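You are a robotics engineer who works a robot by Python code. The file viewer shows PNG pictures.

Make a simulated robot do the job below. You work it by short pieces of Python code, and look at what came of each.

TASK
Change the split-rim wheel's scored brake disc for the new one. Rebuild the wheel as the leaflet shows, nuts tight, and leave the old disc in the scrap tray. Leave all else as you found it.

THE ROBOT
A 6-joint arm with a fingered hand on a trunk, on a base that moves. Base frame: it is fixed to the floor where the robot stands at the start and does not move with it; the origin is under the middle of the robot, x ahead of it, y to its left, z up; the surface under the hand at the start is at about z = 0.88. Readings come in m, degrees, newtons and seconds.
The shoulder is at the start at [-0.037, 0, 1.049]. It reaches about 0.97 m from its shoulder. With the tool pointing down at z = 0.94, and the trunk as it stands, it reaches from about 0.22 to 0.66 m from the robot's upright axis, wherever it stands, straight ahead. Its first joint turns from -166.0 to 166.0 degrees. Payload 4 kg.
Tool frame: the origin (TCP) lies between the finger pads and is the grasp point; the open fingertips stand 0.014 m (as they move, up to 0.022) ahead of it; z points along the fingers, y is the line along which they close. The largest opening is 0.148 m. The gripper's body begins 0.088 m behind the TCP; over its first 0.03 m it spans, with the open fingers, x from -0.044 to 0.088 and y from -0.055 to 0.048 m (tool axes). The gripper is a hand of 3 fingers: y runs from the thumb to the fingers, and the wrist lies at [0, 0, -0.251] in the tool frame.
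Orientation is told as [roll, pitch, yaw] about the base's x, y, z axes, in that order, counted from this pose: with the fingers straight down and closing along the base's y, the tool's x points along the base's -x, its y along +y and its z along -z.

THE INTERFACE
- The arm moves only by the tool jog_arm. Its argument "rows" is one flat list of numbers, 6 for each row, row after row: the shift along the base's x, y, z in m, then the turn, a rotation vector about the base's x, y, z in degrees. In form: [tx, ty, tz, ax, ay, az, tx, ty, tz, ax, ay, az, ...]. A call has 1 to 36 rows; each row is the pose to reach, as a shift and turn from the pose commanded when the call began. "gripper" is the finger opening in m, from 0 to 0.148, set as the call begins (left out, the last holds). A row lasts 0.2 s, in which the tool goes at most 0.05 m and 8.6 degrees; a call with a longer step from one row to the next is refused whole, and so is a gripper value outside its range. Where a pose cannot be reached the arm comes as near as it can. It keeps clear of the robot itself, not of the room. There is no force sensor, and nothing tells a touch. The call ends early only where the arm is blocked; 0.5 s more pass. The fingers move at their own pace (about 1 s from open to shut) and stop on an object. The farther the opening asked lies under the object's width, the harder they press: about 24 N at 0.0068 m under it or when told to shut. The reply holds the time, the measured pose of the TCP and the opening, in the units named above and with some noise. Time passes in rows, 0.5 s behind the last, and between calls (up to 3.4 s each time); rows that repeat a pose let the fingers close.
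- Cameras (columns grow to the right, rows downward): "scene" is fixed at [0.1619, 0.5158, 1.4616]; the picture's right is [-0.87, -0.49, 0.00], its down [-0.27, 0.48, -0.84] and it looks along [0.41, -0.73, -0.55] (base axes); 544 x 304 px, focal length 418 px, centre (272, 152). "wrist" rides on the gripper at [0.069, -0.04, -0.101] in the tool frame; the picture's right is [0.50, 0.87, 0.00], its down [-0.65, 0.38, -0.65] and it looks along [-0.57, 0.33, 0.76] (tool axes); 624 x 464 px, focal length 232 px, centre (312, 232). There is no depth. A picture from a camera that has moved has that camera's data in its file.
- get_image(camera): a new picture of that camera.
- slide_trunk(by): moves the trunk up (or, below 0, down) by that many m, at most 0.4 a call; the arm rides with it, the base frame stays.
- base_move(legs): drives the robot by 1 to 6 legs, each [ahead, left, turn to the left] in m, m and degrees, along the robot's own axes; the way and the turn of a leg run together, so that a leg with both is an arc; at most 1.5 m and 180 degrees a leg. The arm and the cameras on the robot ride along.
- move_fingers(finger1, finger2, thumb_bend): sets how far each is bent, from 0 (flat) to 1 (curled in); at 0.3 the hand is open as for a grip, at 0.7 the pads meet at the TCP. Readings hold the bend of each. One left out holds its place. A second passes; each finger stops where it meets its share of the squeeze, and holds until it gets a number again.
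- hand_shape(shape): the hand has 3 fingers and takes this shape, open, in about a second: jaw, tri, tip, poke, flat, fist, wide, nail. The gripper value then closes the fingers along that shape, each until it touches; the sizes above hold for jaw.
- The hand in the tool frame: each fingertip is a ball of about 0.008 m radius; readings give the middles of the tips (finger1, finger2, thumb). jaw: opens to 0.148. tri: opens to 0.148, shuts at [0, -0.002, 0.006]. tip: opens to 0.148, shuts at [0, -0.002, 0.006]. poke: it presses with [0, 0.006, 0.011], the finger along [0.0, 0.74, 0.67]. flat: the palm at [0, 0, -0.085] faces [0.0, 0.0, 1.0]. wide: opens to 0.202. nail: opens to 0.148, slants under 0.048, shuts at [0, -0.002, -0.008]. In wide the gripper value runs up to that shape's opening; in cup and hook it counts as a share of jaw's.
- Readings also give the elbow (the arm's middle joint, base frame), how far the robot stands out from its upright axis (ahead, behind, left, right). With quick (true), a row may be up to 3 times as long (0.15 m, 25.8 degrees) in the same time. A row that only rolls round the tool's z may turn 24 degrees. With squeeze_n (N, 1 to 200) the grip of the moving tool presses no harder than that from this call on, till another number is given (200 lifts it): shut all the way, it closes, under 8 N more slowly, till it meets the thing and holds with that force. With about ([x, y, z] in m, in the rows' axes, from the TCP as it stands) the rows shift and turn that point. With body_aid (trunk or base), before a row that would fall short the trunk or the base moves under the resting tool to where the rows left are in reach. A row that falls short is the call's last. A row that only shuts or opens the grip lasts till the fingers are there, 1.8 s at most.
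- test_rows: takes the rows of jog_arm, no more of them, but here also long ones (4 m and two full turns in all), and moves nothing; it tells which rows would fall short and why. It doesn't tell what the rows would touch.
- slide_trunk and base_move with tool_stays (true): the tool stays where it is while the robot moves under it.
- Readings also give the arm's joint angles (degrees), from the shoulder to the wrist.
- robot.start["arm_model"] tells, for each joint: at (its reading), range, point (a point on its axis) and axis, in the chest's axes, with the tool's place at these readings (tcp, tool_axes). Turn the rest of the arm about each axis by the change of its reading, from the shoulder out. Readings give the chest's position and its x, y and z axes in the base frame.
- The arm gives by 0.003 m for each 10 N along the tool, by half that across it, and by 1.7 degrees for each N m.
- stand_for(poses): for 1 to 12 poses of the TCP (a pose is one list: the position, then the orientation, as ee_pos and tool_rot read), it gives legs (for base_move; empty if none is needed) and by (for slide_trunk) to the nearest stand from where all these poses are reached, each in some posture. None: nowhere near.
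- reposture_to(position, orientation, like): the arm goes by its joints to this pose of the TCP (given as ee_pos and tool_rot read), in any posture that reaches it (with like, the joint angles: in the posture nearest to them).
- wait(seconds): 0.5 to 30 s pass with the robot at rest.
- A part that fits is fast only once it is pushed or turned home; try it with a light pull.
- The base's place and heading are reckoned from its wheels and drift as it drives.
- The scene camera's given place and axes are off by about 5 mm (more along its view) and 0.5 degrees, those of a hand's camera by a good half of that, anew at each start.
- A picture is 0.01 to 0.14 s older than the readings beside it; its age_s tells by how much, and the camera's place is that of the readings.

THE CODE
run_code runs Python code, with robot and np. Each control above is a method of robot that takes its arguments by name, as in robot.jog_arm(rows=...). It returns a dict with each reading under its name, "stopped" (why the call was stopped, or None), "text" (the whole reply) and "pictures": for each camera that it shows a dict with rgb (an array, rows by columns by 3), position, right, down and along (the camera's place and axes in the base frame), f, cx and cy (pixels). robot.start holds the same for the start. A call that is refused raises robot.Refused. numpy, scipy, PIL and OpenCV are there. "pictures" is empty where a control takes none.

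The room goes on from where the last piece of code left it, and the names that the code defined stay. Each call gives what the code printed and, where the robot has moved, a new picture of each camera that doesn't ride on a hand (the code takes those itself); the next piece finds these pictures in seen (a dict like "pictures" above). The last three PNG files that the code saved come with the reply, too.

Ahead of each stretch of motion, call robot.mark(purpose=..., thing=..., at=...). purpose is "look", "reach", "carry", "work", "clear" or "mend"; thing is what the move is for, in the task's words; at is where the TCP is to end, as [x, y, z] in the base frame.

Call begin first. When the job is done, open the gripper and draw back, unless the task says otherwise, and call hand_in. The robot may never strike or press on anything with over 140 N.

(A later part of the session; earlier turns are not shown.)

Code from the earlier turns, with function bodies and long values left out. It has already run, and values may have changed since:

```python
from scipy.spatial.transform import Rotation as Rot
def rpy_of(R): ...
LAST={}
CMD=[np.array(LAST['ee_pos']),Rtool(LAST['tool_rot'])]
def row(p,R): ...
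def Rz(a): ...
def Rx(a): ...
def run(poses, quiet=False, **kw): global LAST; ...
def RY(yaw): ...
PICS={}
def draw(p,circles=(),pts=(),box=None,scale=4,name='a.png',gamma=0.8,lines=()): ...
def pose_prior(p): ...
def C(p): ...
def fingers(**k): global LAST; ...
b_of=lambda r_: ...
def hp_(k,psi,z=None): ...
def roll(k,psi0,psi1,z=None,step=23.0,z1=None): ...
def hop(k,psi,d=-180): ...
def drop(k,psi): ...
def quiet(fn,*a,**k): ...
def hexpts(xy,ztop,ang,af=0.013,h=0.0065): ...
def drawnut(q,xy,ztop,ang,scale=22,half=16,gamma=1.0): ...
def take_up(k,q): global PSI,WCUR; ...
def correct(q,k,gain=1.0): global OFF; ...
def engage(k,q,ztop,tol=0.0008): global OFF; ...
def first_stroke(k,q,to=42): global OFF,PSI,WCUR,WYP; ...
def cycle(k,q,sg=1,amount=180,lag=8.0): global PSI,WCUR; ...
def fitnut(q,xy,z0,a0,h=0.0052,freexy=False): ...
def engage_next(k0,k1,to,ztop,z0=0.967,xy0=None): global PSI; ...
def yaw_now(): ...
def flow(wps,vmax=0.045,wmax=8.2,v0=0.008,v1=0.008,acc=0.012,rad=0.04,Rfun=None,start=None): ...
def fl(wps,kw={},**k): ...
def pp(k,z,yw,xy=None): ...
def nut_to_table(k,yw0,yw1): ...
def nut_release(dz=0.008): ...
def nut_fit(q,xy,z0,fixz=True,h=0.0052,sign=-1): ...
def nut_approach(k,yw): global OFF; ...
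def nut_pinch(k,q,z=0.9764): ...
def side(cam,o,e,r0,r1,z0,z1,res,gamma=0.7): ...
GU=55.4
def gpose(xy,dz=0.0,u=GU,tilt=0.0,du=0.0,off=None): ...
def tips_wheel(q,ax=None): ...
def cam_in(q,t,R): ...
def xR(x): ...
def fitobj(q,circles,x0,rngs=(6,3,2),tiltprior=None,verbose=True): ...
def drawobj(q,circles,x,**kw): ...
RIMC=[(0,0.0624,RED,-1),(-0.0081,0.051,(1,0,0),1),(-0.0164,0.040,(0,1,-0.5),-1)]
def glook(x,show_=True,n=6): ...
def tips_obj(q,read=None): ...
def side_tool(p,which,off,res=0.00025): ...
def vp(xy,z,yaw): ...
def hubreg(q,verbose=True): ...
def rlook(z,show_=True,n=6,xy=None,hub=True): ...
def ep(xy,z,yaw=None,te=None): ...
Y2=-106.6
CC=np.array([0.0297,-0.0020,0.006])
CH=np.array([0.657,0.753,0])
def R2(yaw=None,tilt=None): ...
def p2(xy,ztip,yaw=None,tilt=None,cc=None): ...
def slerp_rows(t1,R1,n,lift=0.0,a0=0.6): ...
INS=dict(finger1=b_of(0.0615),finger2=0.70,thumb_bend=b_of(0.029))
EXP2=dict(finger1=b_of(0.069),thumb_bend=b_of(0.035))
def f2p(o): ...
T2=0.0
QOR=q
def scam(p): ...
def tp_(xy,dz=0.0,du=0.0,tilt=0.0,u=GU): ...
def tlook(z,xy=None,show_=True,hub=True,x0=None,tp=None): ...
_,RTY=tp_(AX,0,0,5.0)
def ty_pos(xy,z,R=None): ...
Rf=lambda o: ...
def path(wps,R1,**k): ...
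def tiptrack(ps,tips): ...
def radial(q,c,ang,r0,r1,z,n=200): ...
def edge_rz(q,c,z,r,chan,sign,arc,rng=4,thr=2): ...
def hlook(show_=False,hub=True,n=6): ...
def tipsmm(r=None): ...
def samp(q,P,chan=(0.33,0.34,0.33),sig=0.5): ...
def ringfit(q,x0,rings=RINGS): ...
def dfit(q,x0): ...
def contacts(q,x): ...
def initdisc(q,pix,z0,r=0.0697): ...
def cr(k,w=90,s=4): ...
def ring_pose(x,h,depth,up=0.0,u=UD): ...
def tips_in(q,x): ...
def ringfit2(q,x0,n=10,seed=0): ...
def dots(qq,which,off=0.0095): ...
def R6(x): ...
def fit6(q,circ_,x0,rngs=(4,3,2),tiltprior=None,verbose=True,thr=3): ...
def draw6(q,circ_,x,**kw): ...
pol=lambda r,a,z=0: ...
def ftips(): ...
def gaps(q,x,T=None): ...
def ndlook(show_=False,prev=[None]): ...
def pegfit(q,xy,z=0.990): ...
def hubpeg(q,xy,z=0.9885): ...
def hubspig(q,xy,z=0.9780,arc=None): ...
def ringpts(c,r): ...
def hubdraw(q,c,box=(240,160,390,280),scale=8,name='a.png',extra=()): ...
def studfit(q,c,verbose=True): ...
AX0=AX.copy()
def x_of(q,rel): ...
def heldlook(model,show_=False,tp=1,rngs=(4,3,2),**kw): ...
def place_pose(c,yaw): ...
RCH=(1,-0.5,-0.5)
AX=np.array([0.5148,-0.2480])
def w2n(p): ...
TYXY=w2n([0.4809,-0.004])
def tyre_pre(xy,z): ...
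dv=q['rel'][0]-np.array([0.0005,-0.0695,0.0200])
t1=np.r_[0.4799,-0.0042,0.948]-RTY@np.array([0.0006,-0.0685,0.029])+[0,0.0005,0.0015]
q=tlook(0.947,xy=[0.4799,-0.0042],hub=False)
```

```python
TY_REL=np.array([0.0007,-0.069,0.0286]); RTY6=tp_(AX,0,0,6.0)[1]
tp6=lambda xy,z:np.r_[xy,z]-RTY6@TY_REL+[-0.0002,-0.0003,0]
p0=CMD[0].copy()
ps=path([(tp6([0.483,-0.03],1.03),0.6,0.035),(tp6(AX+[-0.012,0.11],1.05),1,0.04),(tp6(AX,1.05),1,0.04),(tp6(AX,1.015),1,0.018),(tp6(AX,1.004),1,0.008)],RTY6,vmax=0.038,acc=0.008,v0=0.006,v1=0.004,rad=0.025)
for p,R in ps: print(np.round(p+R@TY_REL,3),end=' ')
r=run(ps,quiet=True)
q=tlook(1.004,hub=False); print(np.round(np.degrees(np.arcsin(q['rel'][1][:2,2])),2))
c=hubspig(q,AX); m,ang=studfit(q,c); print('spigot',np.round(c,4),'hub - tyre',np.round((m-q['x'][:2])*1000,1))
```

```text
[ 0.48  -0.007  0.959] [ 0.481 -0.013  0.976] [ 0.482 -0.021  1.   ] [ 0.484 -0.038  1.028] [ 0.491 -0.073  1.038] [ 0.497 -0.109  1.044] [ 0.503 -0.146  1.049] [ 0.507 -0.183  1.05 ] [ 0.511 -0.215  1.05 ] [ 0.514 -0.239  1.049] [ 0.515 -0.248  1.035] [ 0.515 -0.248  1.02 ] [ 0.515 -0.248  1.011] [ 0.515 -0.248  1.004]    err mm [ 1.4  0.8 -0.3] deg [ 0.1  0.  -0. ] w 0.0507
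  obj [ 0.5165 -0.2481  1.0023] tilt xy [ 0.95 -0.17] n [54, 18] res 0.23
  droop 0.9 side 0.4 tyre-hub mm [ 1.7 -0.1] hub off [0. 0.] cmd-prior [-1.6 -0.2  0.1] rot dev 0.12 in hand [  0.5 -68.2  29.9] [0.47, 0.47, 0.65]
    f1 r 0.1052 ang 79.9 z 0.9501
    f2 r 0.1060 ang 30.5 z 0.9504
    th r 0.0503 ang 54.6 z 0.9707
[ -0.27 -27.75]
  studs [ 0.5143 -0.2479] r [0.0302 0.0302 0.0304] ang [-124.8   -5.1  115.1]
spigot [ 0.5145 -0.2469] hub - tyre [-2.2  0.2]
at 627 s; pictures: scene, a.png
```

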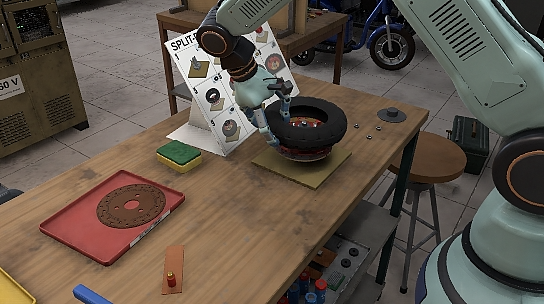

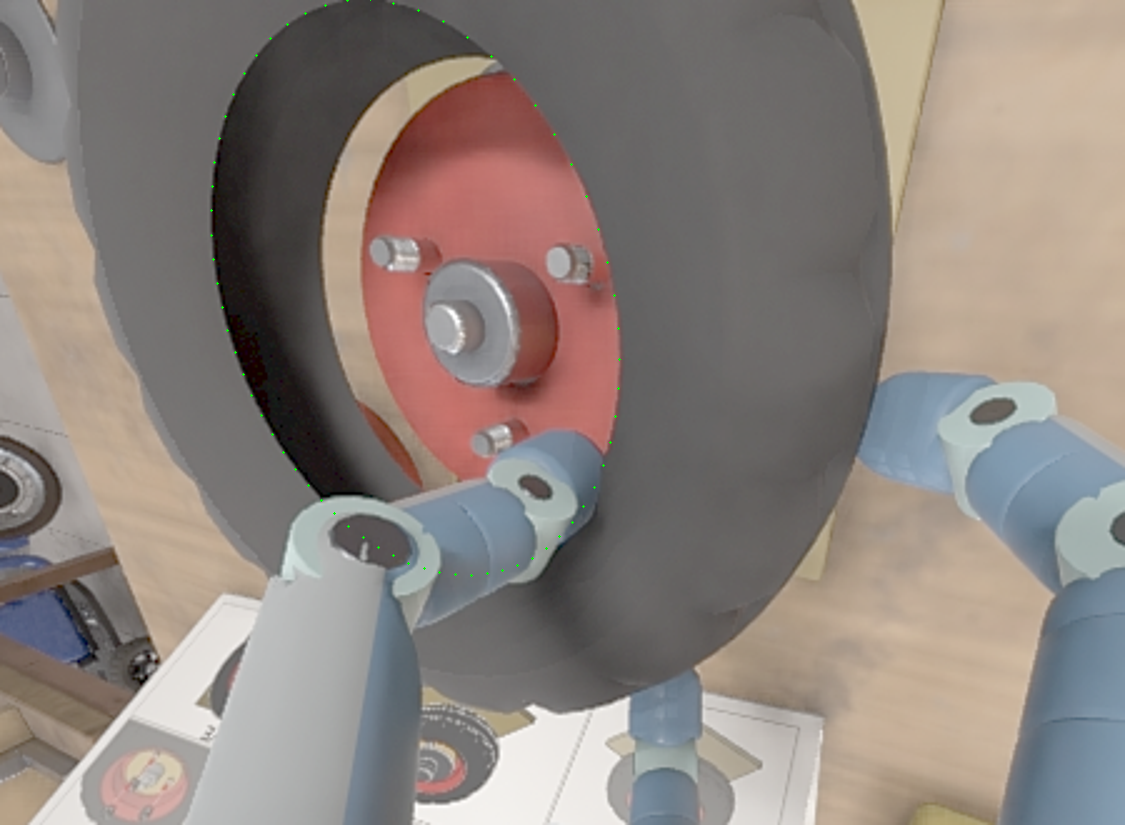

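```python
c0=q['x'][:3]; Rw=Rz(GU-90); dR=Rw@Rx(-0.8)@Rw.T
p0=CMD[0].copy(); R1=dR@CMD[1]; piv=CMD[0]+CMD[1]@q['rel'][0]
p1=piv+dR@(p0-piv)+[-0.0022,0.0,0]
r=run([(p1+[0,0,dz],R1) for dz in (-0.002,-0.006,-0.012,-0.019,-0.024,-0.0268)],quiet=True)
q=tlook(0.9755,hub=False); print(np.round(np.degrees(np.arcsin(q['rel'][1][:2,2])),2))
c=hubspig(q,AX); m,ang=studfit(q,c); print('hub - tyre',np.round((m-q['x'][:2])*1000,1))
```

```text
err mm [-0.  -0.   4.1] deg [-0.6  0.3 -0. ] w 0.0457
  obj [ 0.5133 -0.2495  0.9744] tilt xy [-0.18  0.21] n [49, 20] res 0.10
  droop -0.3 side 0.1 tyre-hub mm [-1.5 -1.5] hub off [0. 0.] cmd-prior [-0.9  0.5 -2.7] rot dev -0.67 in hand [  0.3 -66.5  34.6] [0.48, 0.48, 0.66]
    f1 r 0.1033 ang 78.3 z 0.9548
    f2 r 0.1037 ang 31.7 z 0.9552
    th r 0.0545 ang 55.0 z 0.9746
[ -0.11 -28.21]
  studs [ 0.5134 -0.2493] r [0.0304 0.0303 0.0304] ang [-124.9   -4.9  115. ]
hub - tyre [0.1 0.1]
at 629 s; pictures: scene, a.png
```

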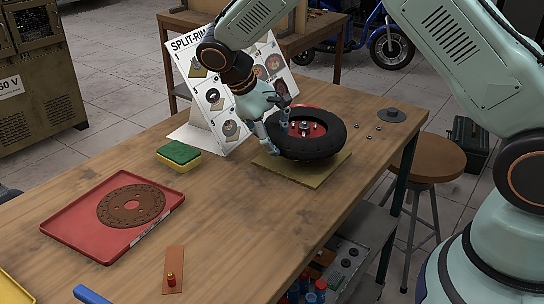

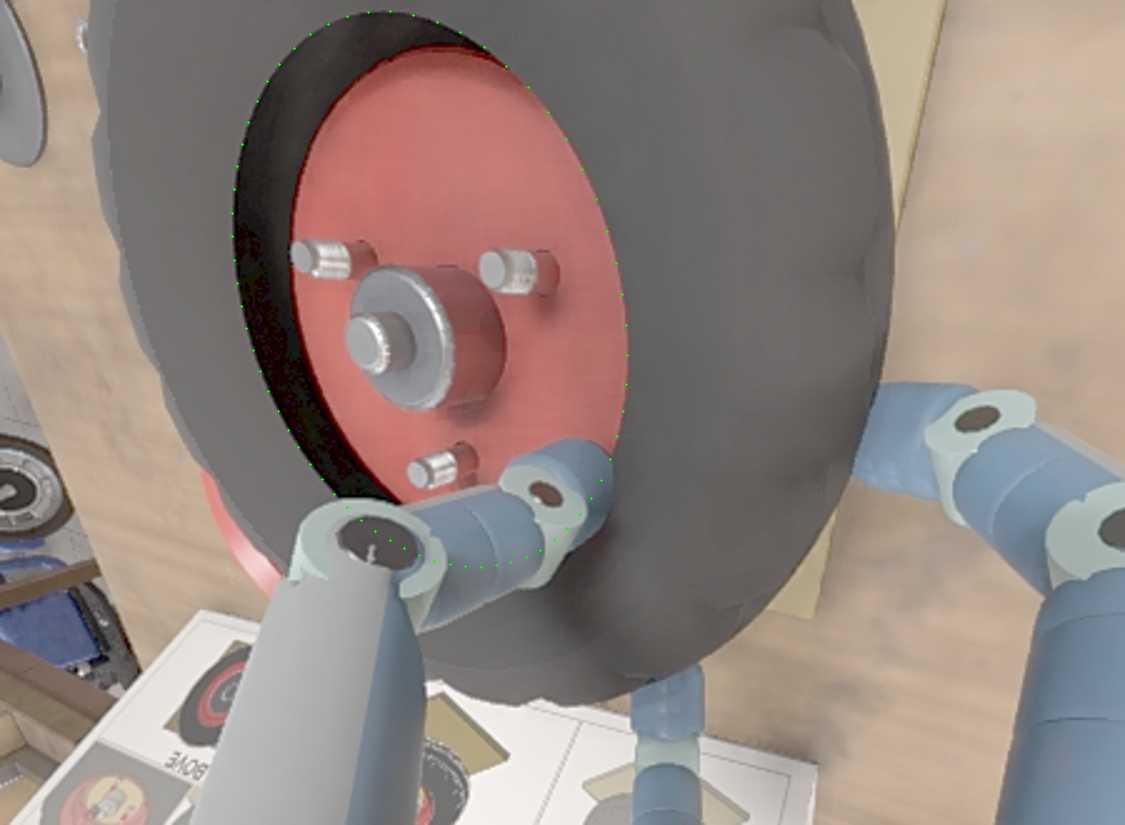

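```python
print(INS,EXP2,CC,Y2,T2,CH)
print(QOR['x'],QOR['tcp'],rpy_of(QOR['R']),QOR['cmd'][0],QOR['read']['bend'],QOR['read']['fingertips'],QOR.get('rel'))
ks=list(PICS.keys()); i=ks.index('w234')
for k in ks[i-16:i]:
    p=PICS[k]
    if p['rgb'].shape[1]==624: print(k,p['read']['time_s'],np.round(p['cmd'][0],4),rpy_of(p['cmd'][1]),p['read']['bend'],np.round(np.array(p['read']['fingertips'])*1000,1).tolist())
draw(QOR,scale=2,name='a.png');
```

```text
{'finger1': 0.4108108108108108, 'finger2': 0.7, 'thumb_bend': 0.5864864864864865} {'finger1': 0.3702702702702702, 'thumb_bend': 0.554054054054054} [ 0.0297 -0.002   0.006 ] -106.6 0.0 [0.657 0.753 0.   ]
[ 0.59446389 -0.43213334  0.90329171 -0.49589946  0.01781983] [ 0.58569091 -0.4604129   0.90378189] [   0.16773879   -0.07858202 -106.56420014] [ 0.5861317  -0.46053356  0.9025    ] [0.41, 0.69, 0.58] [[0.0533, 0.0303, 0.0068], [-0.0081, 0.0036, 0.0072], [-0.0004, -0.0292, 0.0061]] (array([0.02960771, 0.00034539, 0.00045058]), array([[ 0.28508838,  0.95847558,  0.00701299],
       [ 0.95849736, -0.28510041,  0.00075818],
       [ 0.00272611,  0.00650578, -0.99997512]]))
w218 466.1 [ 0.5472 -0.1959  0.9798] [-23.6   0.  -34.6] [0.45, 0.45, 0.66] [[44.0, 30.6, 5.9], [-45.3, 30.0, 6.5], [0.1, -20.3, 8.7]]
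w219 472.3 [ 0.5019 -0.2816  1.0082] [   1.97202169   -2.2585542  -106.63887664] [0.41, 0.59, 0.58] [[54.4, 31.0, 5.8], [-23.2, 13.1, 10.1], [-0.3, -29.5, 5.5]]
w221 474.7 [ 0.5016 -0.2803  0.982 ] [   1.97202169   -2.2585542  -106.63887664] [0.41, 0.69, 0.58] [[54.4, 31.0, 5.8], [-7.8, 5.0, 5.5], [-0.3, -29.5, 5.5]]
w222 475.2 [ 0.5014 -0.2802  0.9825] [   3.95018297   -4.5144276  -106.75576283] [0.41, 0.69, 0.58] [[52.9, 30.9, 5.9], [-7.8, 5.0, 5.5], [-0.3, -29.5, 5.5]]
w223 476.4 [ 0.5014 -0.2802  0.9825] [   3.95018297   -4.5144276  -106.75576283] [0.4, 0.69, 0.57] [[53.9, 32.4, 7.4], [-7.8, 5.0, 5.5], [0.3, -32.5, 5.7]]
w224 477.3 [ 0.5026 -0.28    0.9897] [   3.95018297   -4.5144276  -106.75576283] [0.41, 0.69, 0.57] [[55.0, 30.7, 7.4], [-7.8, 5.0, 5.5], [-0.1, -34.5, 6.2]]
w225 478.2 [ 0.5029 -0.2807  0.9968] [   2.43281712   -2.78526342 -106.6591526 ] [0.41, 0.69, 0.57] [[55.0, 30.7, 7.4], [-7.8, 5.0, 5.5], [-0.1, -34.5, 6.2]]
w226 479.7 [ 0.5029 -0.2807  1.0258] [   2.43281712   -2.78526342 -106.6591526 ] [0.41, 0.69, 0.57] [[52.6, 30.9, 6.9], [-7.8, 5.0, 5.5], [-0.1, -34.5, 6.2]]
w227 483.5 [ 0.5861 -0.4605  0.9093] [   0.     0.  -106.6] [0.41, 0.69, 0.57] [[53.5, 32.3, 7.7], [-7.8, 5.0, 5.5], [-0.1, -34.5, 6.2]]
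w228 484.6 [ 0.5861 -0.4605  0.9018] [   0.     0.  -106.6] [0.4, 0.7, 0.55] [[55.9, 31.3, 6.8], [-7.8, 5.0, 5.5], [-0.1, -31.1, 4.1]]
w229 486.6 [ 0.5861 -0.4605  0.9025] [   0.     0.  -106.6] [0.41, 0.69, 0.58] [[53.3, 30.3, 6.8], [-8.1, 3.6, 7.2], [-0.4, -29.2, 6.1]]
w230 489.6 [ 0.5206 -0.2524  1.035 ] [  0.   0. -45.] [0.41, 0.69, 0.59] [[53.3, 30.3, 6.8], [-8.9, 4.6, 5.5], [-0.4, -29.2, 6.1]]
w232 492.4 [ 0.55   -0.1918  1.0098] [-21.    0.  -34.6] [0.42, 0.47, 0.55] [[52.1, 29.6, 5.6], [-42.4, 23.7, 7.4], [-0.6, -36.2, 5.0]]
w233 494.7 [ 0.5509 -0.192   0.9696] [-21.    0.  -34.6] [0.42, 0.41, 0.55] [[52.1, 29.6, 5.6], [-52.7, 31.1, 6.0], [-0.6, -36.2, 5.0]]
at 629 s; pictures: a.png
```

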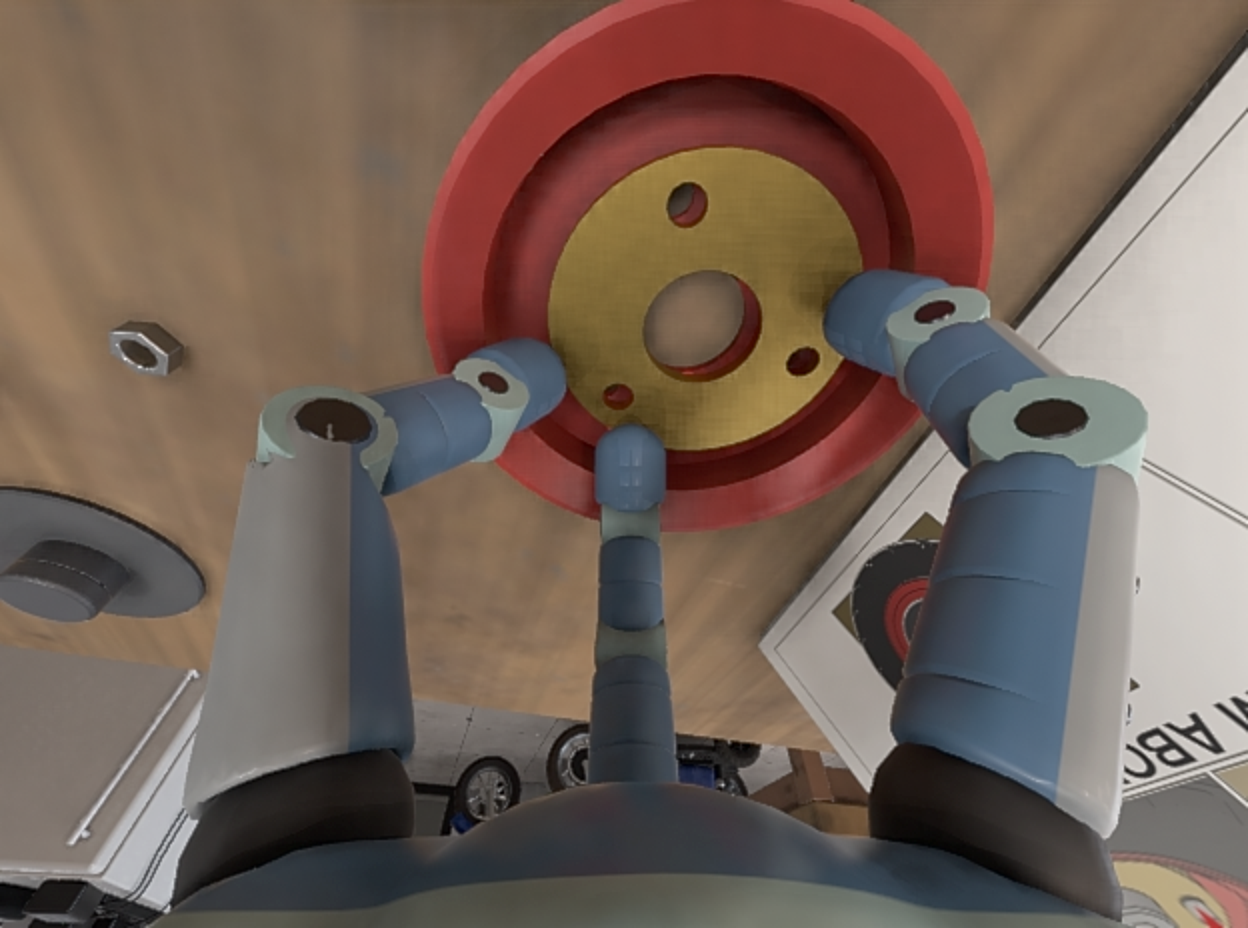

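```python
def cq(k):
    qq=C(PICS[k]); qq['tcp'],qq['R']=pose_prior(PICS[k]); return qq
for k,xy,z in (('w221',AX0,0.9834),('w222',AX0,0.9834),('w223',AX0,0.9834),('w224',AX0,0.989),('w225',AX0,0.996),('w226',AX0,1.025),('w227',[0.594,-0.432],0.909),('w229',[0.594,-0.432],0.903)):
    qq=cq(k); x=fitobj(qq,RIMC,[*xy,z,0,0],rngs=(8,4,3,2),verbose=False)
    tips=[xR(x).T@(qq['tcp']+qq['R']@np.array(t)-x[:3]) for t in qq['read']['fingertips']]
    print(k,np.round(x,4),'in hand',np.round(qq['R'].T@(x[:3]-qq['tcp'])*1000,1),'axis',np.round(np.degrees((qq['R'].T@xR(x))[:2,2]),1),'tips r,z',[(round(np.hypot(*w[:2])*1000,1),round(w[2]*1000,1)) for w in tips])
    if k=='w222': ORPRE=(qq['R'].T@(x[:3]-qq['tcp']),qq['R'].copy(),x.copy())
GOLD=(0,1,-1)
PLH=[(0,0,0,0.040,(0,1,-0.5),-1,90),(0,0,0,0.0156,(0,1,-0.7),1,30)]+[(*pol(0.030,a),0.0046,(0,1,-0.5),1,14) for a in (0,120,240)]
ORH=[(0,0,0,0.0624,RCH,-1,90),(0,0,-0.0081,0.051,(1,0,0),1,90)]
xp=fit6(QOR,PLH,[0.5945,-0.432,0.887,0,0,-5],rngs=(5,4,3,2),tiltprior=0.2)
xr=fit6(QOR,ORH,[0.5945,-0.432,0.903,0,0,-5],rngs=(5,4,3,2),tiltprior=0.2)
draw6(QOR,PLH,xp,box=(250,50,460,250),scale=6,gamma=0.7);
```

```text
w221 [ 0.5099 -0.2522  0.9843 -0.3147 -0.0535] in hand [29.2 -0.7 -2.2] axis [-2.   1.8] tips r,z [(np.float64(40.6), np.float64(-7.9)), (np.float64(37.7), np.float64(-6.2)), (np.float64(41.2), np.float64(-7.5))]
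w222 [ 0.5096 -0.2523  0.9839 -0.4062 -0.0484] in hand [29.3 -0.3 -2.8] axis [-3.9  4. ] tips r,z [(np.float64(39.2), np.float64(-8.2)), (np.float64(38.0), np.float64(-5.4)), (np.float64(41.6), np.float64(-8.3))]
w223 [ 0.5079 -0.2523  0.9826 -0.037  -0.362 ] in hand [28.3 -1.2 -2.1] axis [-4.5  3.6] tips r,z [(np.float64(42.3), np.float64(-9.4)), (np.float64(37.1), np.float64(-4.3)), (np.float64(42.1), np.float64(-7.5))]
w224 [ 0.5086 -0.2525  0.9876 -2.1781 -1.0819] in hand [28.5 -2.8 -1.3] axis [-2.9  2.2] tips r,z [(np.float64(42.7), np.float64(-8.7)), (np.float64(37.5), np.float64(-4.7)), (np.float64(42.7), np.float64(-7.3))]
w225 [ 0.5087 -0.2523  0.995  -2.2624 -0.8072] in hand [28.9 -3.1 -1. ] axis [-1.1  1.1] tips r,z [(np.float64(42.7), np.float64(-8.3)), (np.float64(37.8), np.float64(-5.6)), (np.float64(42.7), np.float64(-7.2))]
w226 [ 0.5075 -0.2521  1.0247 -3.527  -1.3194] in hand [29.  -3.1 -0.8] axis [-0.1  0.2] tips r,z [(np.float64(41.4), np.float64(-7.6)), (np.float64(37.7), np.float64(-6.2)), (np.float64(42.8), np.float64(-7.1))]
w227 [ 0.5914 -0.433   0.9086 -0.4861 -0.0501] in hand [29.1 -2.9 -0.5] axis [ 0.3 -0. ] tips r,z [(np.float64(42.9), np.float64(-8.0)), (np.float64(37.7), np.float64(-6.2)), (np.float64(43.0), np.float64(-6.8))]
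w229 [ 0.5945 -0.4321  0.9033 -0.5259  0.0263] in hand [29.6  0.3  0.5] axis [0.4 0. ] tips r,z [(np.float64(38.2), np.float64(-6.1)), (np.float64(37.8), np.float64(-7.0)), (np.float64(42.1), np.float64(-5.9))]
  fit [ 0.5978 -0.4319  0.8881] tilt [-0.03 -0.02] yaw -3.92 n 145 res 0.18 | in hand [30.8  3.4 15.7] axis [-0.1  0.1] ang 77.4
  fit [ 0.5945 -0.4321  0.9033] tilt [-0.39  0.  ] yaw -5.00 n 136 res 0.32 | in hand [29.6  0.3  0.4] axis [0.3 0.1] ang 78.4
at 629 s; pictures: a.png
```

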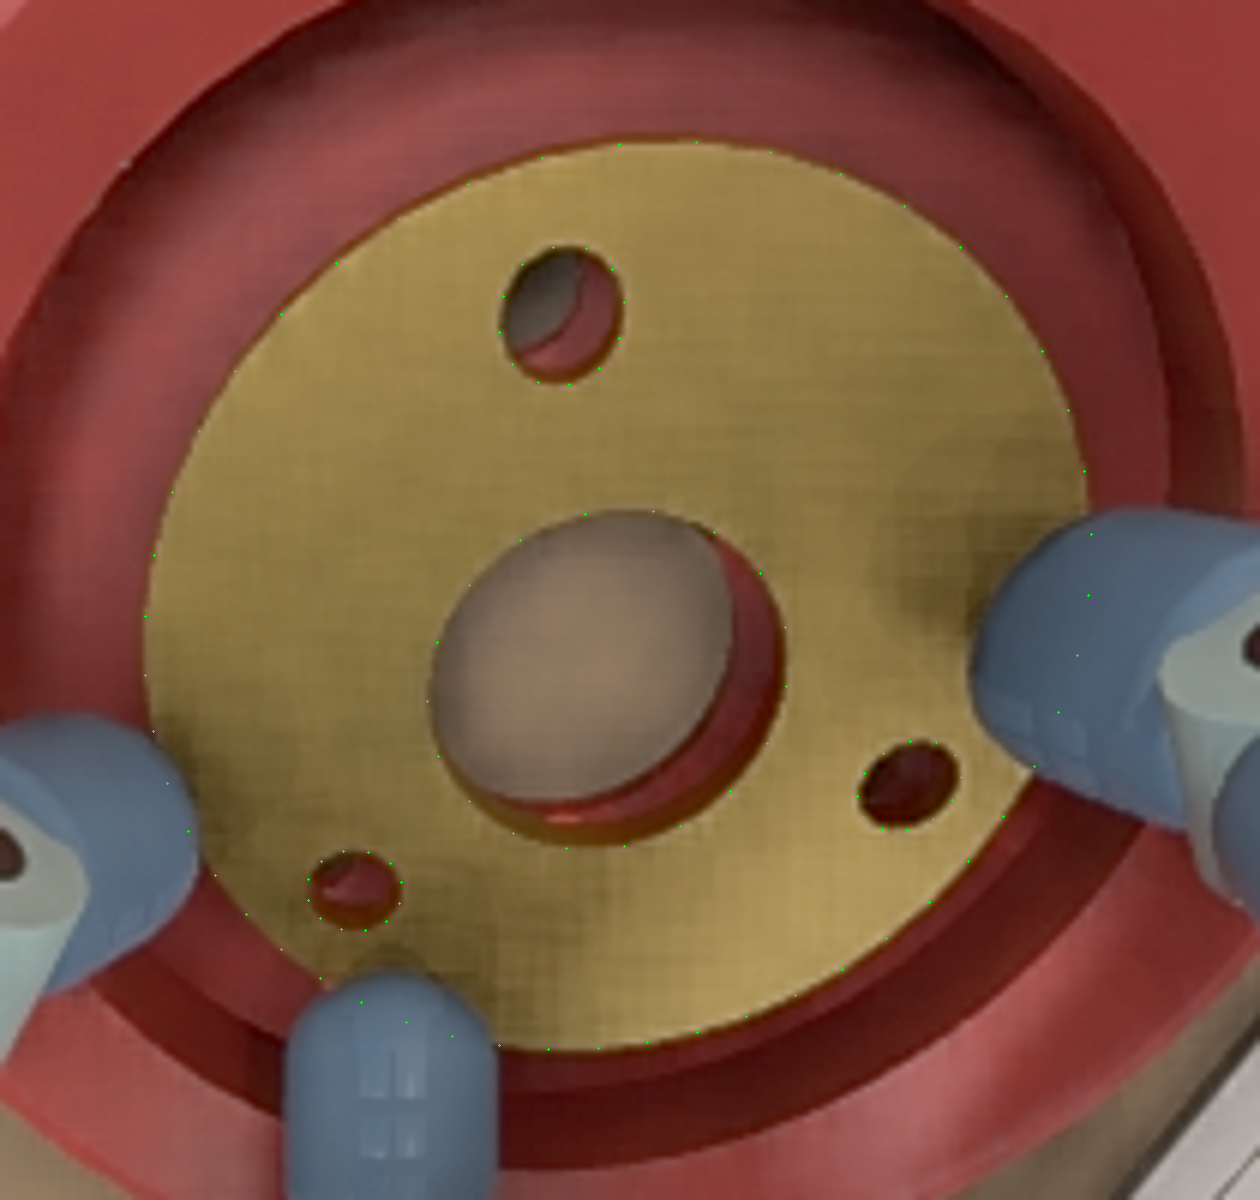

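```python
p0=CMD[0].copy()
robot.mark(purpose='clear',thing='tyre',at=[float(v) for v in p0+[0,0,0.06]])
r=fingers(finger1=INS['finger1'],finger2=0.42,thumb_bend=INS['thumb_bend'])
q=tlook(0.9745,hub=False,show_=False)
ORXY=w2n([0.5945,-0.4321]); print(ORXY)
RPRE=Rz(0.5)@ORPRE[1]
def or_pre(xy,z): return np.r_[xy,z]-RPRE@ORPRE[0]
goal=or_pre(ORXY,0.9033+0.024)
ps=path([(p0+[0,0,0.075],0.05,0.03),(np.r_[0.575,-0.33,1.04],0.6),(goal+[0,0,0.05],1),(goal,1,0.02)],RPRE,v0=0.008,v1=0.006,rad=0.03)
tips=[np.array(t) for t in LAST['fingertips']]; tiptrack(ps,tips)
print(robot.test_rows(rows=[float(v) for p,R in ps for v in row(p,R)])['text'][:30])
```

```text
fingers None [0.41, 0.42, 0.58] [[52.9, 31.3, 6.2], [-52.3, 30.0, 6.1], [0.7, -31.7, 5.8]] [0.5558, -0.1876, 0.9708]
  obj [ 0.5133 -0.2489  0.9749] tilt xy [0.23 0.06] n [56, 28] res 0.18
  droop 0.2 side 0.2 tyre-hub mm [-1.5 -0.9] hub off [0. 0.] cmd-prior [-0.5  0.3 -0.1] rot dev -0.05 in hand [  0.2 -67.9  30.7] [0.41, 0.42, 0.58]
    f1 r 0.1122 ang 83.4 z 0.9487
    f2 r 0.1112 ang 27.2 z 0.9492
    th r 0.0437 ang 56.0 z 0.9785
[ 0.60225965 -0.42634357]
[ 0.555 -0.187  0.983] [[0.526, -0.137, 0.963], [0.612, -0.198, 0.964], [0.537, -0.212, 0.993]]
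[ 0.555 -0.187  1.006] [[0.528, -0.136, 0.986], [0.612, -0.199, 0.988], [0.536, -0.212, 1.016]]
[ 0.556 -0.192  1.034] [[0.531, -0.139, 1.013], [0.612, -0.206, 1.016], [0.536, -0.215, 1.043]]
[ 0.558 -0.211  1.044] [[0.54, -0.156, 1.023], [0.614, -0.23, 1.029], [0.536, -0.233, 1.052]]
[ 0.562 -0.237  1.043] [[0.551, -0.18, 1.022], [0.616, -0.262, 1.031], [0.537, -0.256, 1.049]]
[ 0.566 -0.263  1.043] [[0.563, -0.205, 1.022], [0.616, -0.295, 1.033], [0.538, -0.279, 1.047]]
[ 0.569 -0.289  1.042] [[0.575, -0.231, 1.021], [0.616, -0.326, 1.035], [0.54, -0.301, 1.044]]
[ 0.573 -0.315  1.04 ] [[0.586, -0.258, 1.021], [0.616, -0.358, 1.035], [0.542, -0.324, 1.04]]
[ 0.577 -0.344  1.032] [[0.598, -0.288, 1.015], [0.615, -0.391, 1.029], [0.545, -0.349, 1.031]]
[ 0.582 -0.375  1.017] [[0.611, -0.322, 1.002], [0.614, -0.426, 1.016], [0.55, -0.376, 1.014]]
[ 0.587 -0.406  1.001] [[0.623, -0.357, 0.989], [0.612, -0.461, 1.001], [0.555, -0.403, 0.996]]
[ 0.591 -0.432  0.988] [[0.632, -0.387, 0.978], [0.611, -0.49, 0.988], [0.56, -0.426, 0.981]]
[ 0.594 -0.45   0.974] [[0.638, -0.407, 0.965], [0.609, -0.508, 0.974], [0.564, -0.441, 0.966]]
[ 0.595 -0.455  0.956] [[0.64, -0.413, 0.948], [0.609, -0.513, 0.956], [0.565, -0.446, 0.948]]
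[ 0.595 -0.455  0.938] [[0.64, -0.413, 0.93], [0.609, -0.514, 0.938], [0.565, -0.446, 0.93]]
[ 0.595 -0.455  0.927] [[0.64, -0.413, 0.919], [0.609, -0.514, 0.927], [0.565, -0.446, 0.919]]
every row is in reach
fingerti
at 630 s; pictures: scene
```

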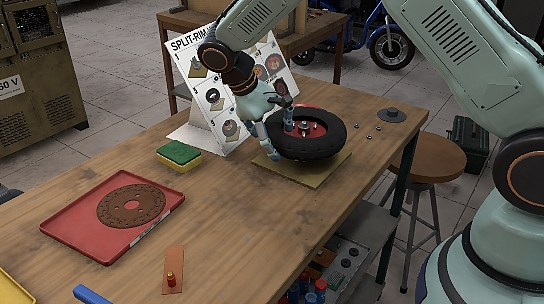

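```python
robot.mark(purpose='reach',thing='outer rim half',at=[float(v) for v in or_pre(ORXY,0.9033)])
r=run(ps,quiet=True)
r=fingers(finger2=0.70)
q=rlook(0.9033,xy=ORXY,hub=False); tips_obj(q)
```

```text
err mm [-0.5  0.   0.5] deg [-0.1 -0.1  0.1] w 0.0663
  fingers None [0.41, 0.57, 0.58] [[52.9, 31.3, 6.2], [-25.1, 14.7, 10.6], [0.5, -30.5, 5.2]] [0.5939, -0.4545, 0.9272]
  obj [ 0.6021 -0.4259  0.9033] tilt xy [-0.41 -0.  ] n [68, 76, 30] res 0.32
  rim-hub mm [  87.29 -177.92] hub seen off [0. 0.] cmd-prior [ 0.2 -0.3  0.1] rim in hand [31.16 -2.02 20.92] tilt in hand [-4.   4.2] [0.41, 0.57, 0.58] [[52.9, 31.3, 6.2], [-25.1, 14.7, 10.6], [0.5, -30.5, 5.2]]
    f1 r 0.0395 ang 19.4 z 0.9990
    f2 r 0.0576 ang -90.0 z 0.9988
    th r 0.0419 ang -151.0 z 0.9991
at 635 s; pictures: scene, a.png
```

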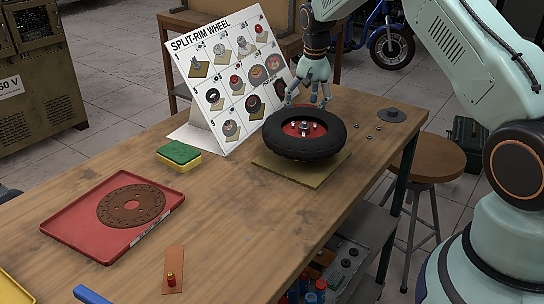

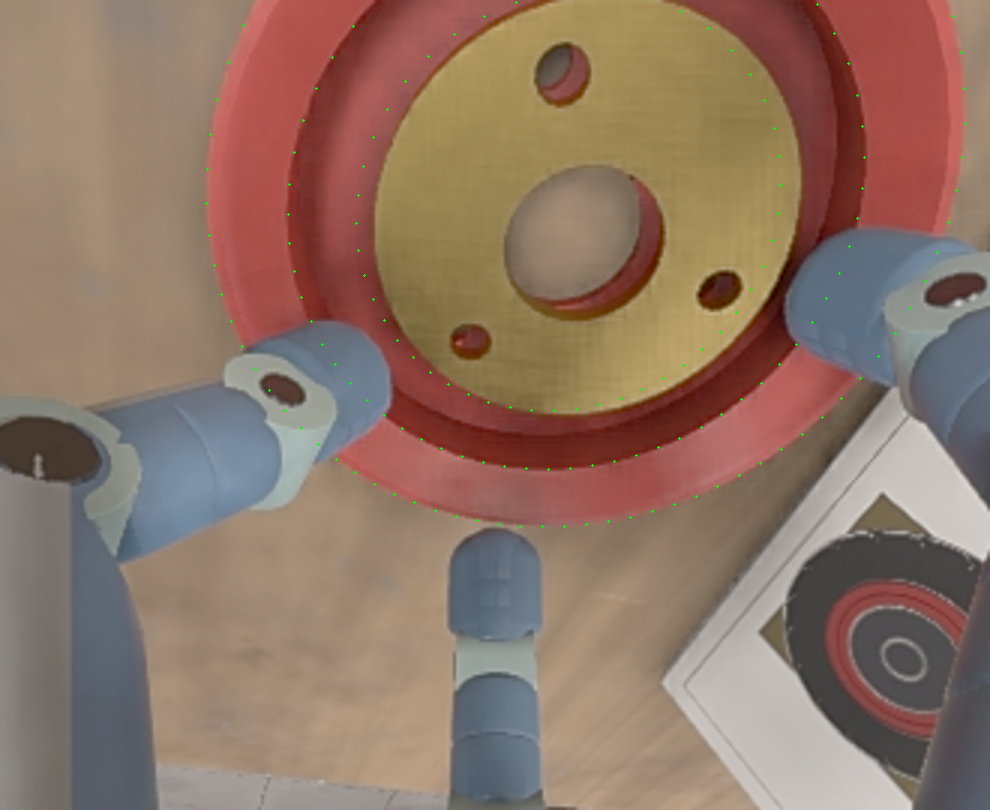

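```python
r=fingers(finger2=0.70)
p0=CMD[0].copy(); d=np.array([0.0008,0.0004,0])
r=run([(p0+d+[0,0,dz],CMD[1]) for dz in (-0.007,-0.015,-0.021,-0.0238)],quiet=True)
q=rlook(0.9033,xy=ORXY,hub=False); tips_obj(q)
```

```text
fingers None [0.41, 0.7, 0.58] [[52.9, 31.3, 6.2], [-6.8, 3.9, 6.8], [0.5, -30.5, 5.2]] [0.5939, -0.4545, 0.9272]
   err mm [-0.7 -0.5  1.5] deg [ 0.2 -0.5  0.3] w 0.0663
  obj [ 0.6022 -0.4263  0.9038] tilt xy [-0.41 -0.08] n [60, 73, 24] res 0.43
  rim-hub mm [  87.39 -178.31] hub seen off [0. 0.] cmd-prior [-0.4  1.4 -1.3] rim in hand [30.   -1.74 -1.87] tilt in hand [-3.7  4.4] [0.41, 0.7, 0.58] [[52.9, 31.3, 6.2], [-6.8, 3.9, 6.8], [0.5, -30.5, 5.2]]
    f1 r 0.0404 ang 17.9 z 0.9764
    f2 r 0.0378 ang -96.4 z 0.9776
    th r 0.0411 ang -149.1 z 0.9760
at 637 s; pictures: scene, a.png
```

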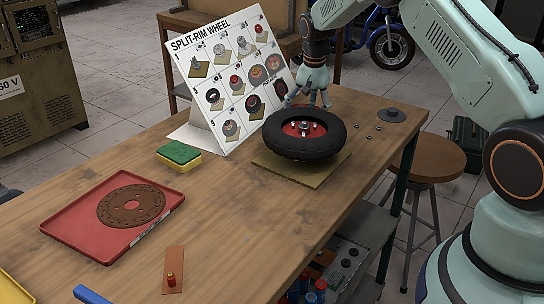

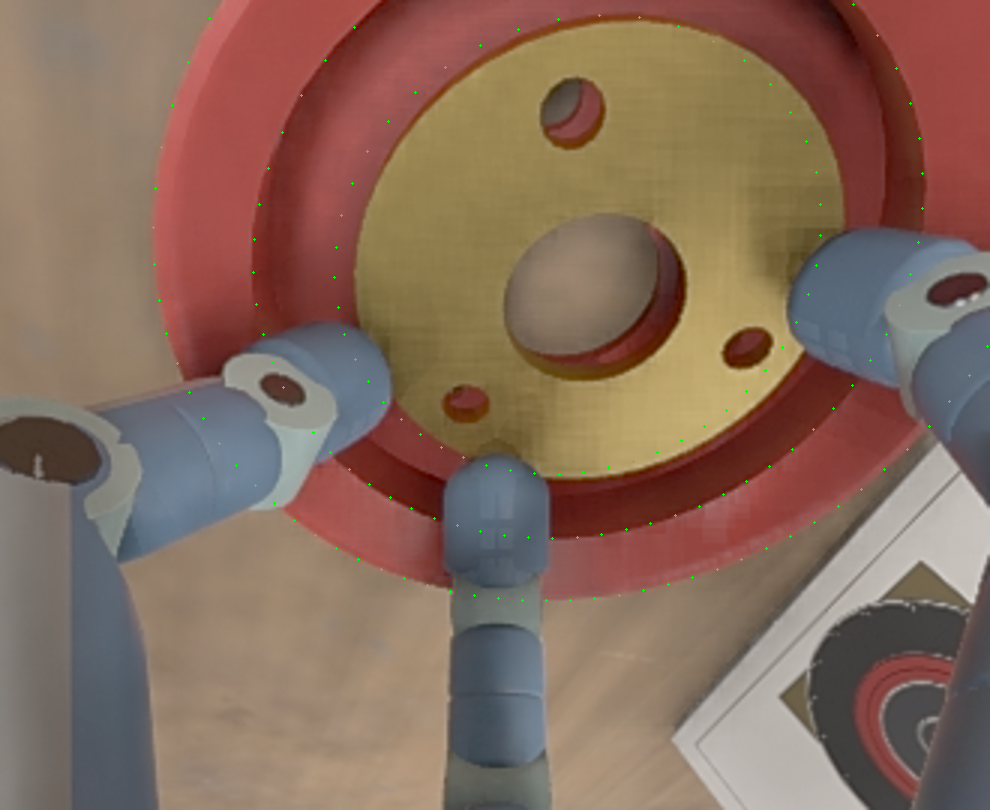

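```python
r=fingers(**EXP2)
def orlook(show_=True):
    q=hlook(hub=False); x0=ORX[0].copy()
    if ORREL[0] is not None: x0[:3]=q['tcp']+q['R']@ORREL[0]
    xr=fit6(q,ORH,x0,rngs=(7,4,3,2),tiltprior=3); q['x']=xr[:5]; ORX[0]=xr; ORREL[0]=q['R'].T@(xr[:3]-q['tcp'])
    xp0=np.r_[xr[:3]+R6(xr)[:,2]*-0.0155+np.r_[PLOFF[0],0],xr[3:5],PLOFF[1]]
    xp=fit6(q,PLH,xp0,rngs=(6,4,3,2),tiltprior=0.3); q['xp']=xp; q['xr']=xr
    v=xp[:3]-xr[:3]; v=v-R6(xr)[:,2]*(v@R6(xr)[:,2]); PLOFF[0]=v[:2]; PLOFF[1]=xp[5]
    print('   plate - rim mm',np.round(v[:2]*1000,1),'cmd-prior',np.round((CMD[0]-q['tcp'])*1000,1)); tips_obj(q)
    if show_: draw6(q,PLH,xp,box=(170,0,500,290),scale=3.6,gamma=0.7)
    return q
ORX=[np.r_[ORXY,0.9035,0,0,0]]; ORREL=[None]; PLOFF=[np.array([0.0033,0.0002]),-3.4]
q=orlook()
```

```text
fingers None [0.43, 0.7, 0.54] [[51.0, 28.0, 7.3], [-6.8, 3.9, 6.8], [-0.8, -37.5, 5.5]] [0.5951, -0.4545, 0.9046]
  fit [ 0.5966 -0.4267  0.9042] tilt [-0.52 -0.12] yaw 0.00 n 135 res 0.38 | in hand [27.8 -6.7 -1.9] axis [-3.7  4.2] ang 74.0
  fit [ 0.6    -0.4269  0.8888] tilt [-0.45 -0.15] yaw -6.75 n 146 res 0.16 | in hand [29.7 -4.6 13.6] axis [-3.8  4.2] ang 80.7
   plate - rim mm [ 3.3 -0. ] cmd-prior [-0.1  1.1 -1.9]
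    f1 r 0.0419 ang 16.7 z 0.9753
    f2 r 0.0368 ang -88.3 z 0.9777
    th r 0.0420 ang -152.0 z 0.9756
at 638 s; pictures: scene, a.png
```

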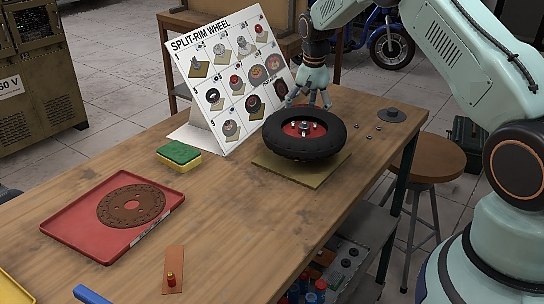

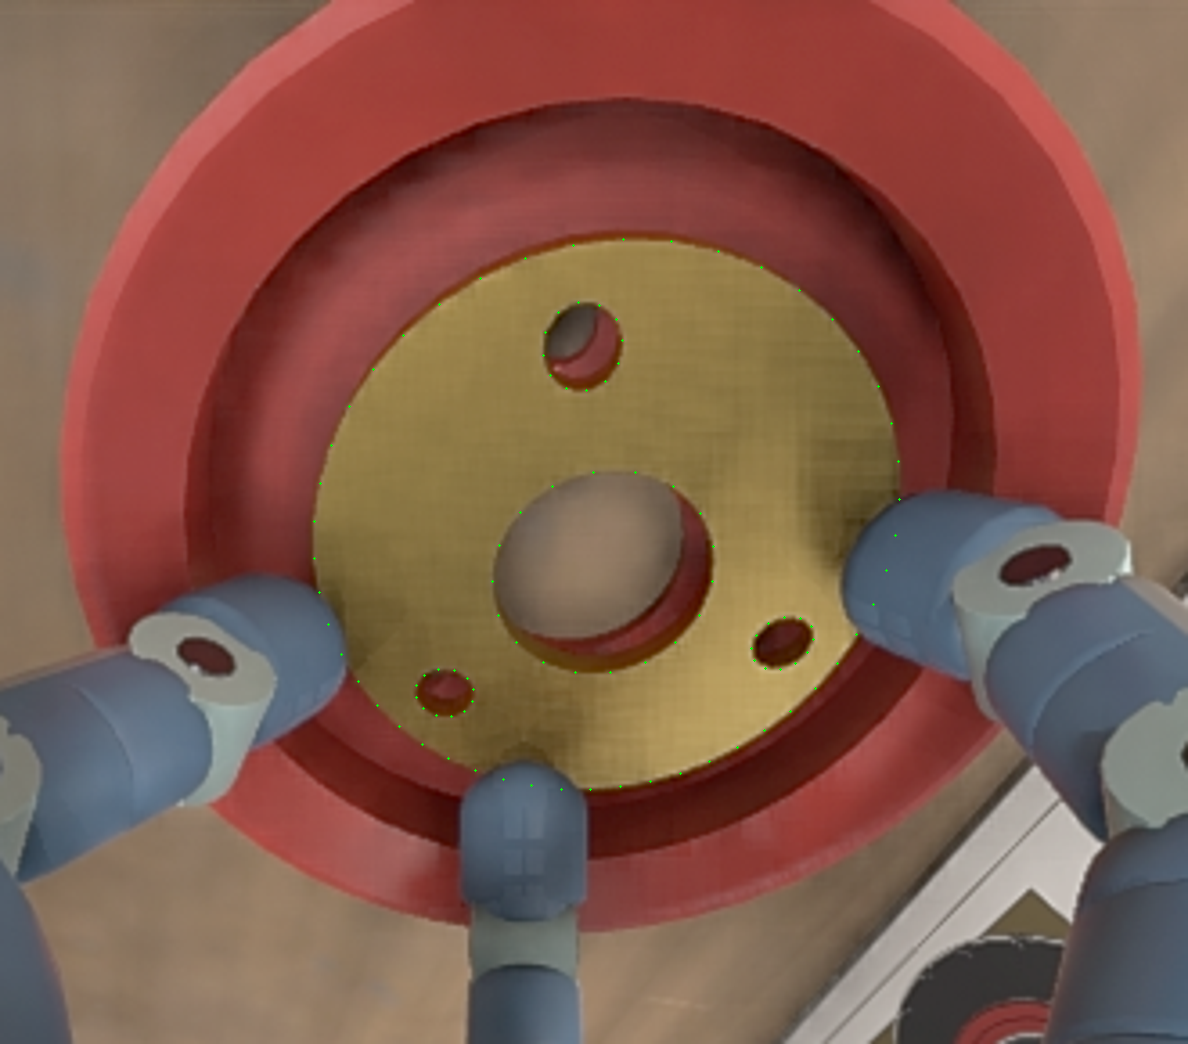

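```python
robot.mark(purpose='carry',thing='outer rim half',at=[0.507,-0.276,0.984])
c=q['x'][:3]; RL=RY(-106.1); Rm=Rot.from_matrix([CMD[1],RL]).mean().as_matrix()
t1=c+[0,0,0.012]-Rm@np.array([0.028,-0.007,-0.001])+[0,0.0005,0]
r=run(slerp_rows(t1,Rm,4),quiet=True); print(r['bend'],tipsmm())
q=orlook()
```

```text
err mm [-1.1  0.8  1.1] deg [-0.2  0.  -0. ] w 0.0691
[0.43, 0.7, 0.54] [[49.2, 27.8, 7.1], [-6.8, 3.9, 6.8], [-0.2, -40.0, 6.9]]
  fit [ 0.5941 -0.4265  0.9167] tilt [-1.66  0.26] yaw -0.00 n 136 res 0.29 | in hand [27.7 -8.2 -1.1] axis [-0.8  1.9] ang 74.0
  fit [ 0.5972 -0.4272  0.9014] tilt [-1.41  0.27] yaw -7.99 n 143 res 0.16 | in hand [28.5 -5.7 14.3] axis [-1.   1.9] ang 81.9
   plate - rim mm [ 3.1 -0.2] cmd-prior [ 1.2  0.3 -0.6]
    f1 r 0.0421 ang 14.6 z 0.9761
    f2 r 0.0367 ang -86.3 z 0.9764
    th r 0.0421 ang -154.4 z 0.9748
at 639 s; pictures: scene, a.png
```

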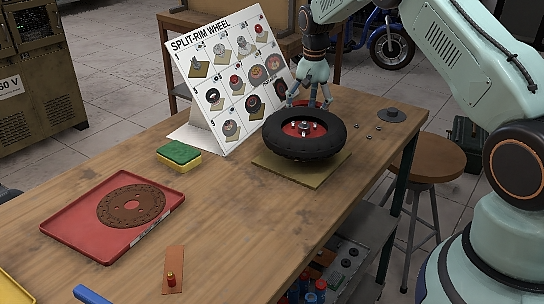

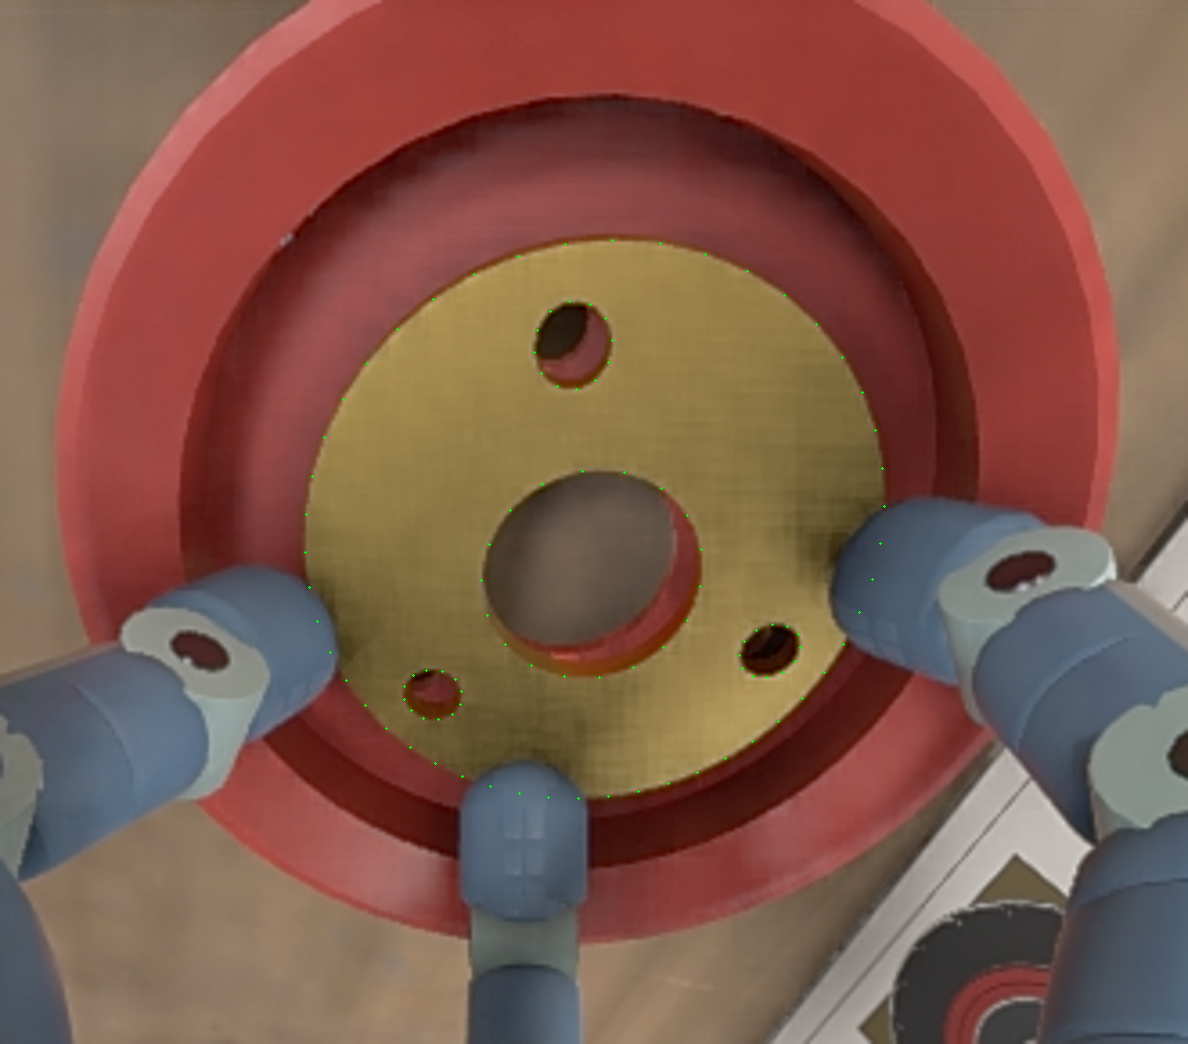

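```python
r=fingers(finger1=0.39)
q=orlook()
```

```text
fingers None [0.4, 0.7, 0.55] [[54.9, 31.8, 5.9], [-6.8, 3.9, 6.8], [0.8, -35.2, 6.2]] [0.5948, -0.4543, 0.9174]
  fit [ 0.5971 -0.4221  0.9081] tilt [-18.54  -0.53] yaw 0.00 n 81 res 0.58 | in hand [33.  -7.1  7.1] axis [15.2 -3.5] ang 74.0
  fit [ 0.6012 -0.4263  0.8874] tilt [-18.52  -0.54] yaw -2.76 n 106 res 0.80 | in hand [31.  -2.8 28.1] axis [15.2 -3.5] ang 76.7
   plate - rim mm [3.8 2.5] cmd-prior [ 0.9  0.3 -0.3]
    f1 r 0.0444 ang 12.3 z 0.9880
    f2 r 0.0398 ang -90.6 z 0.9725
    th r 0.0424 ang -148.0 z 0.9775
at 641 s; pictures: scene, a.png
```

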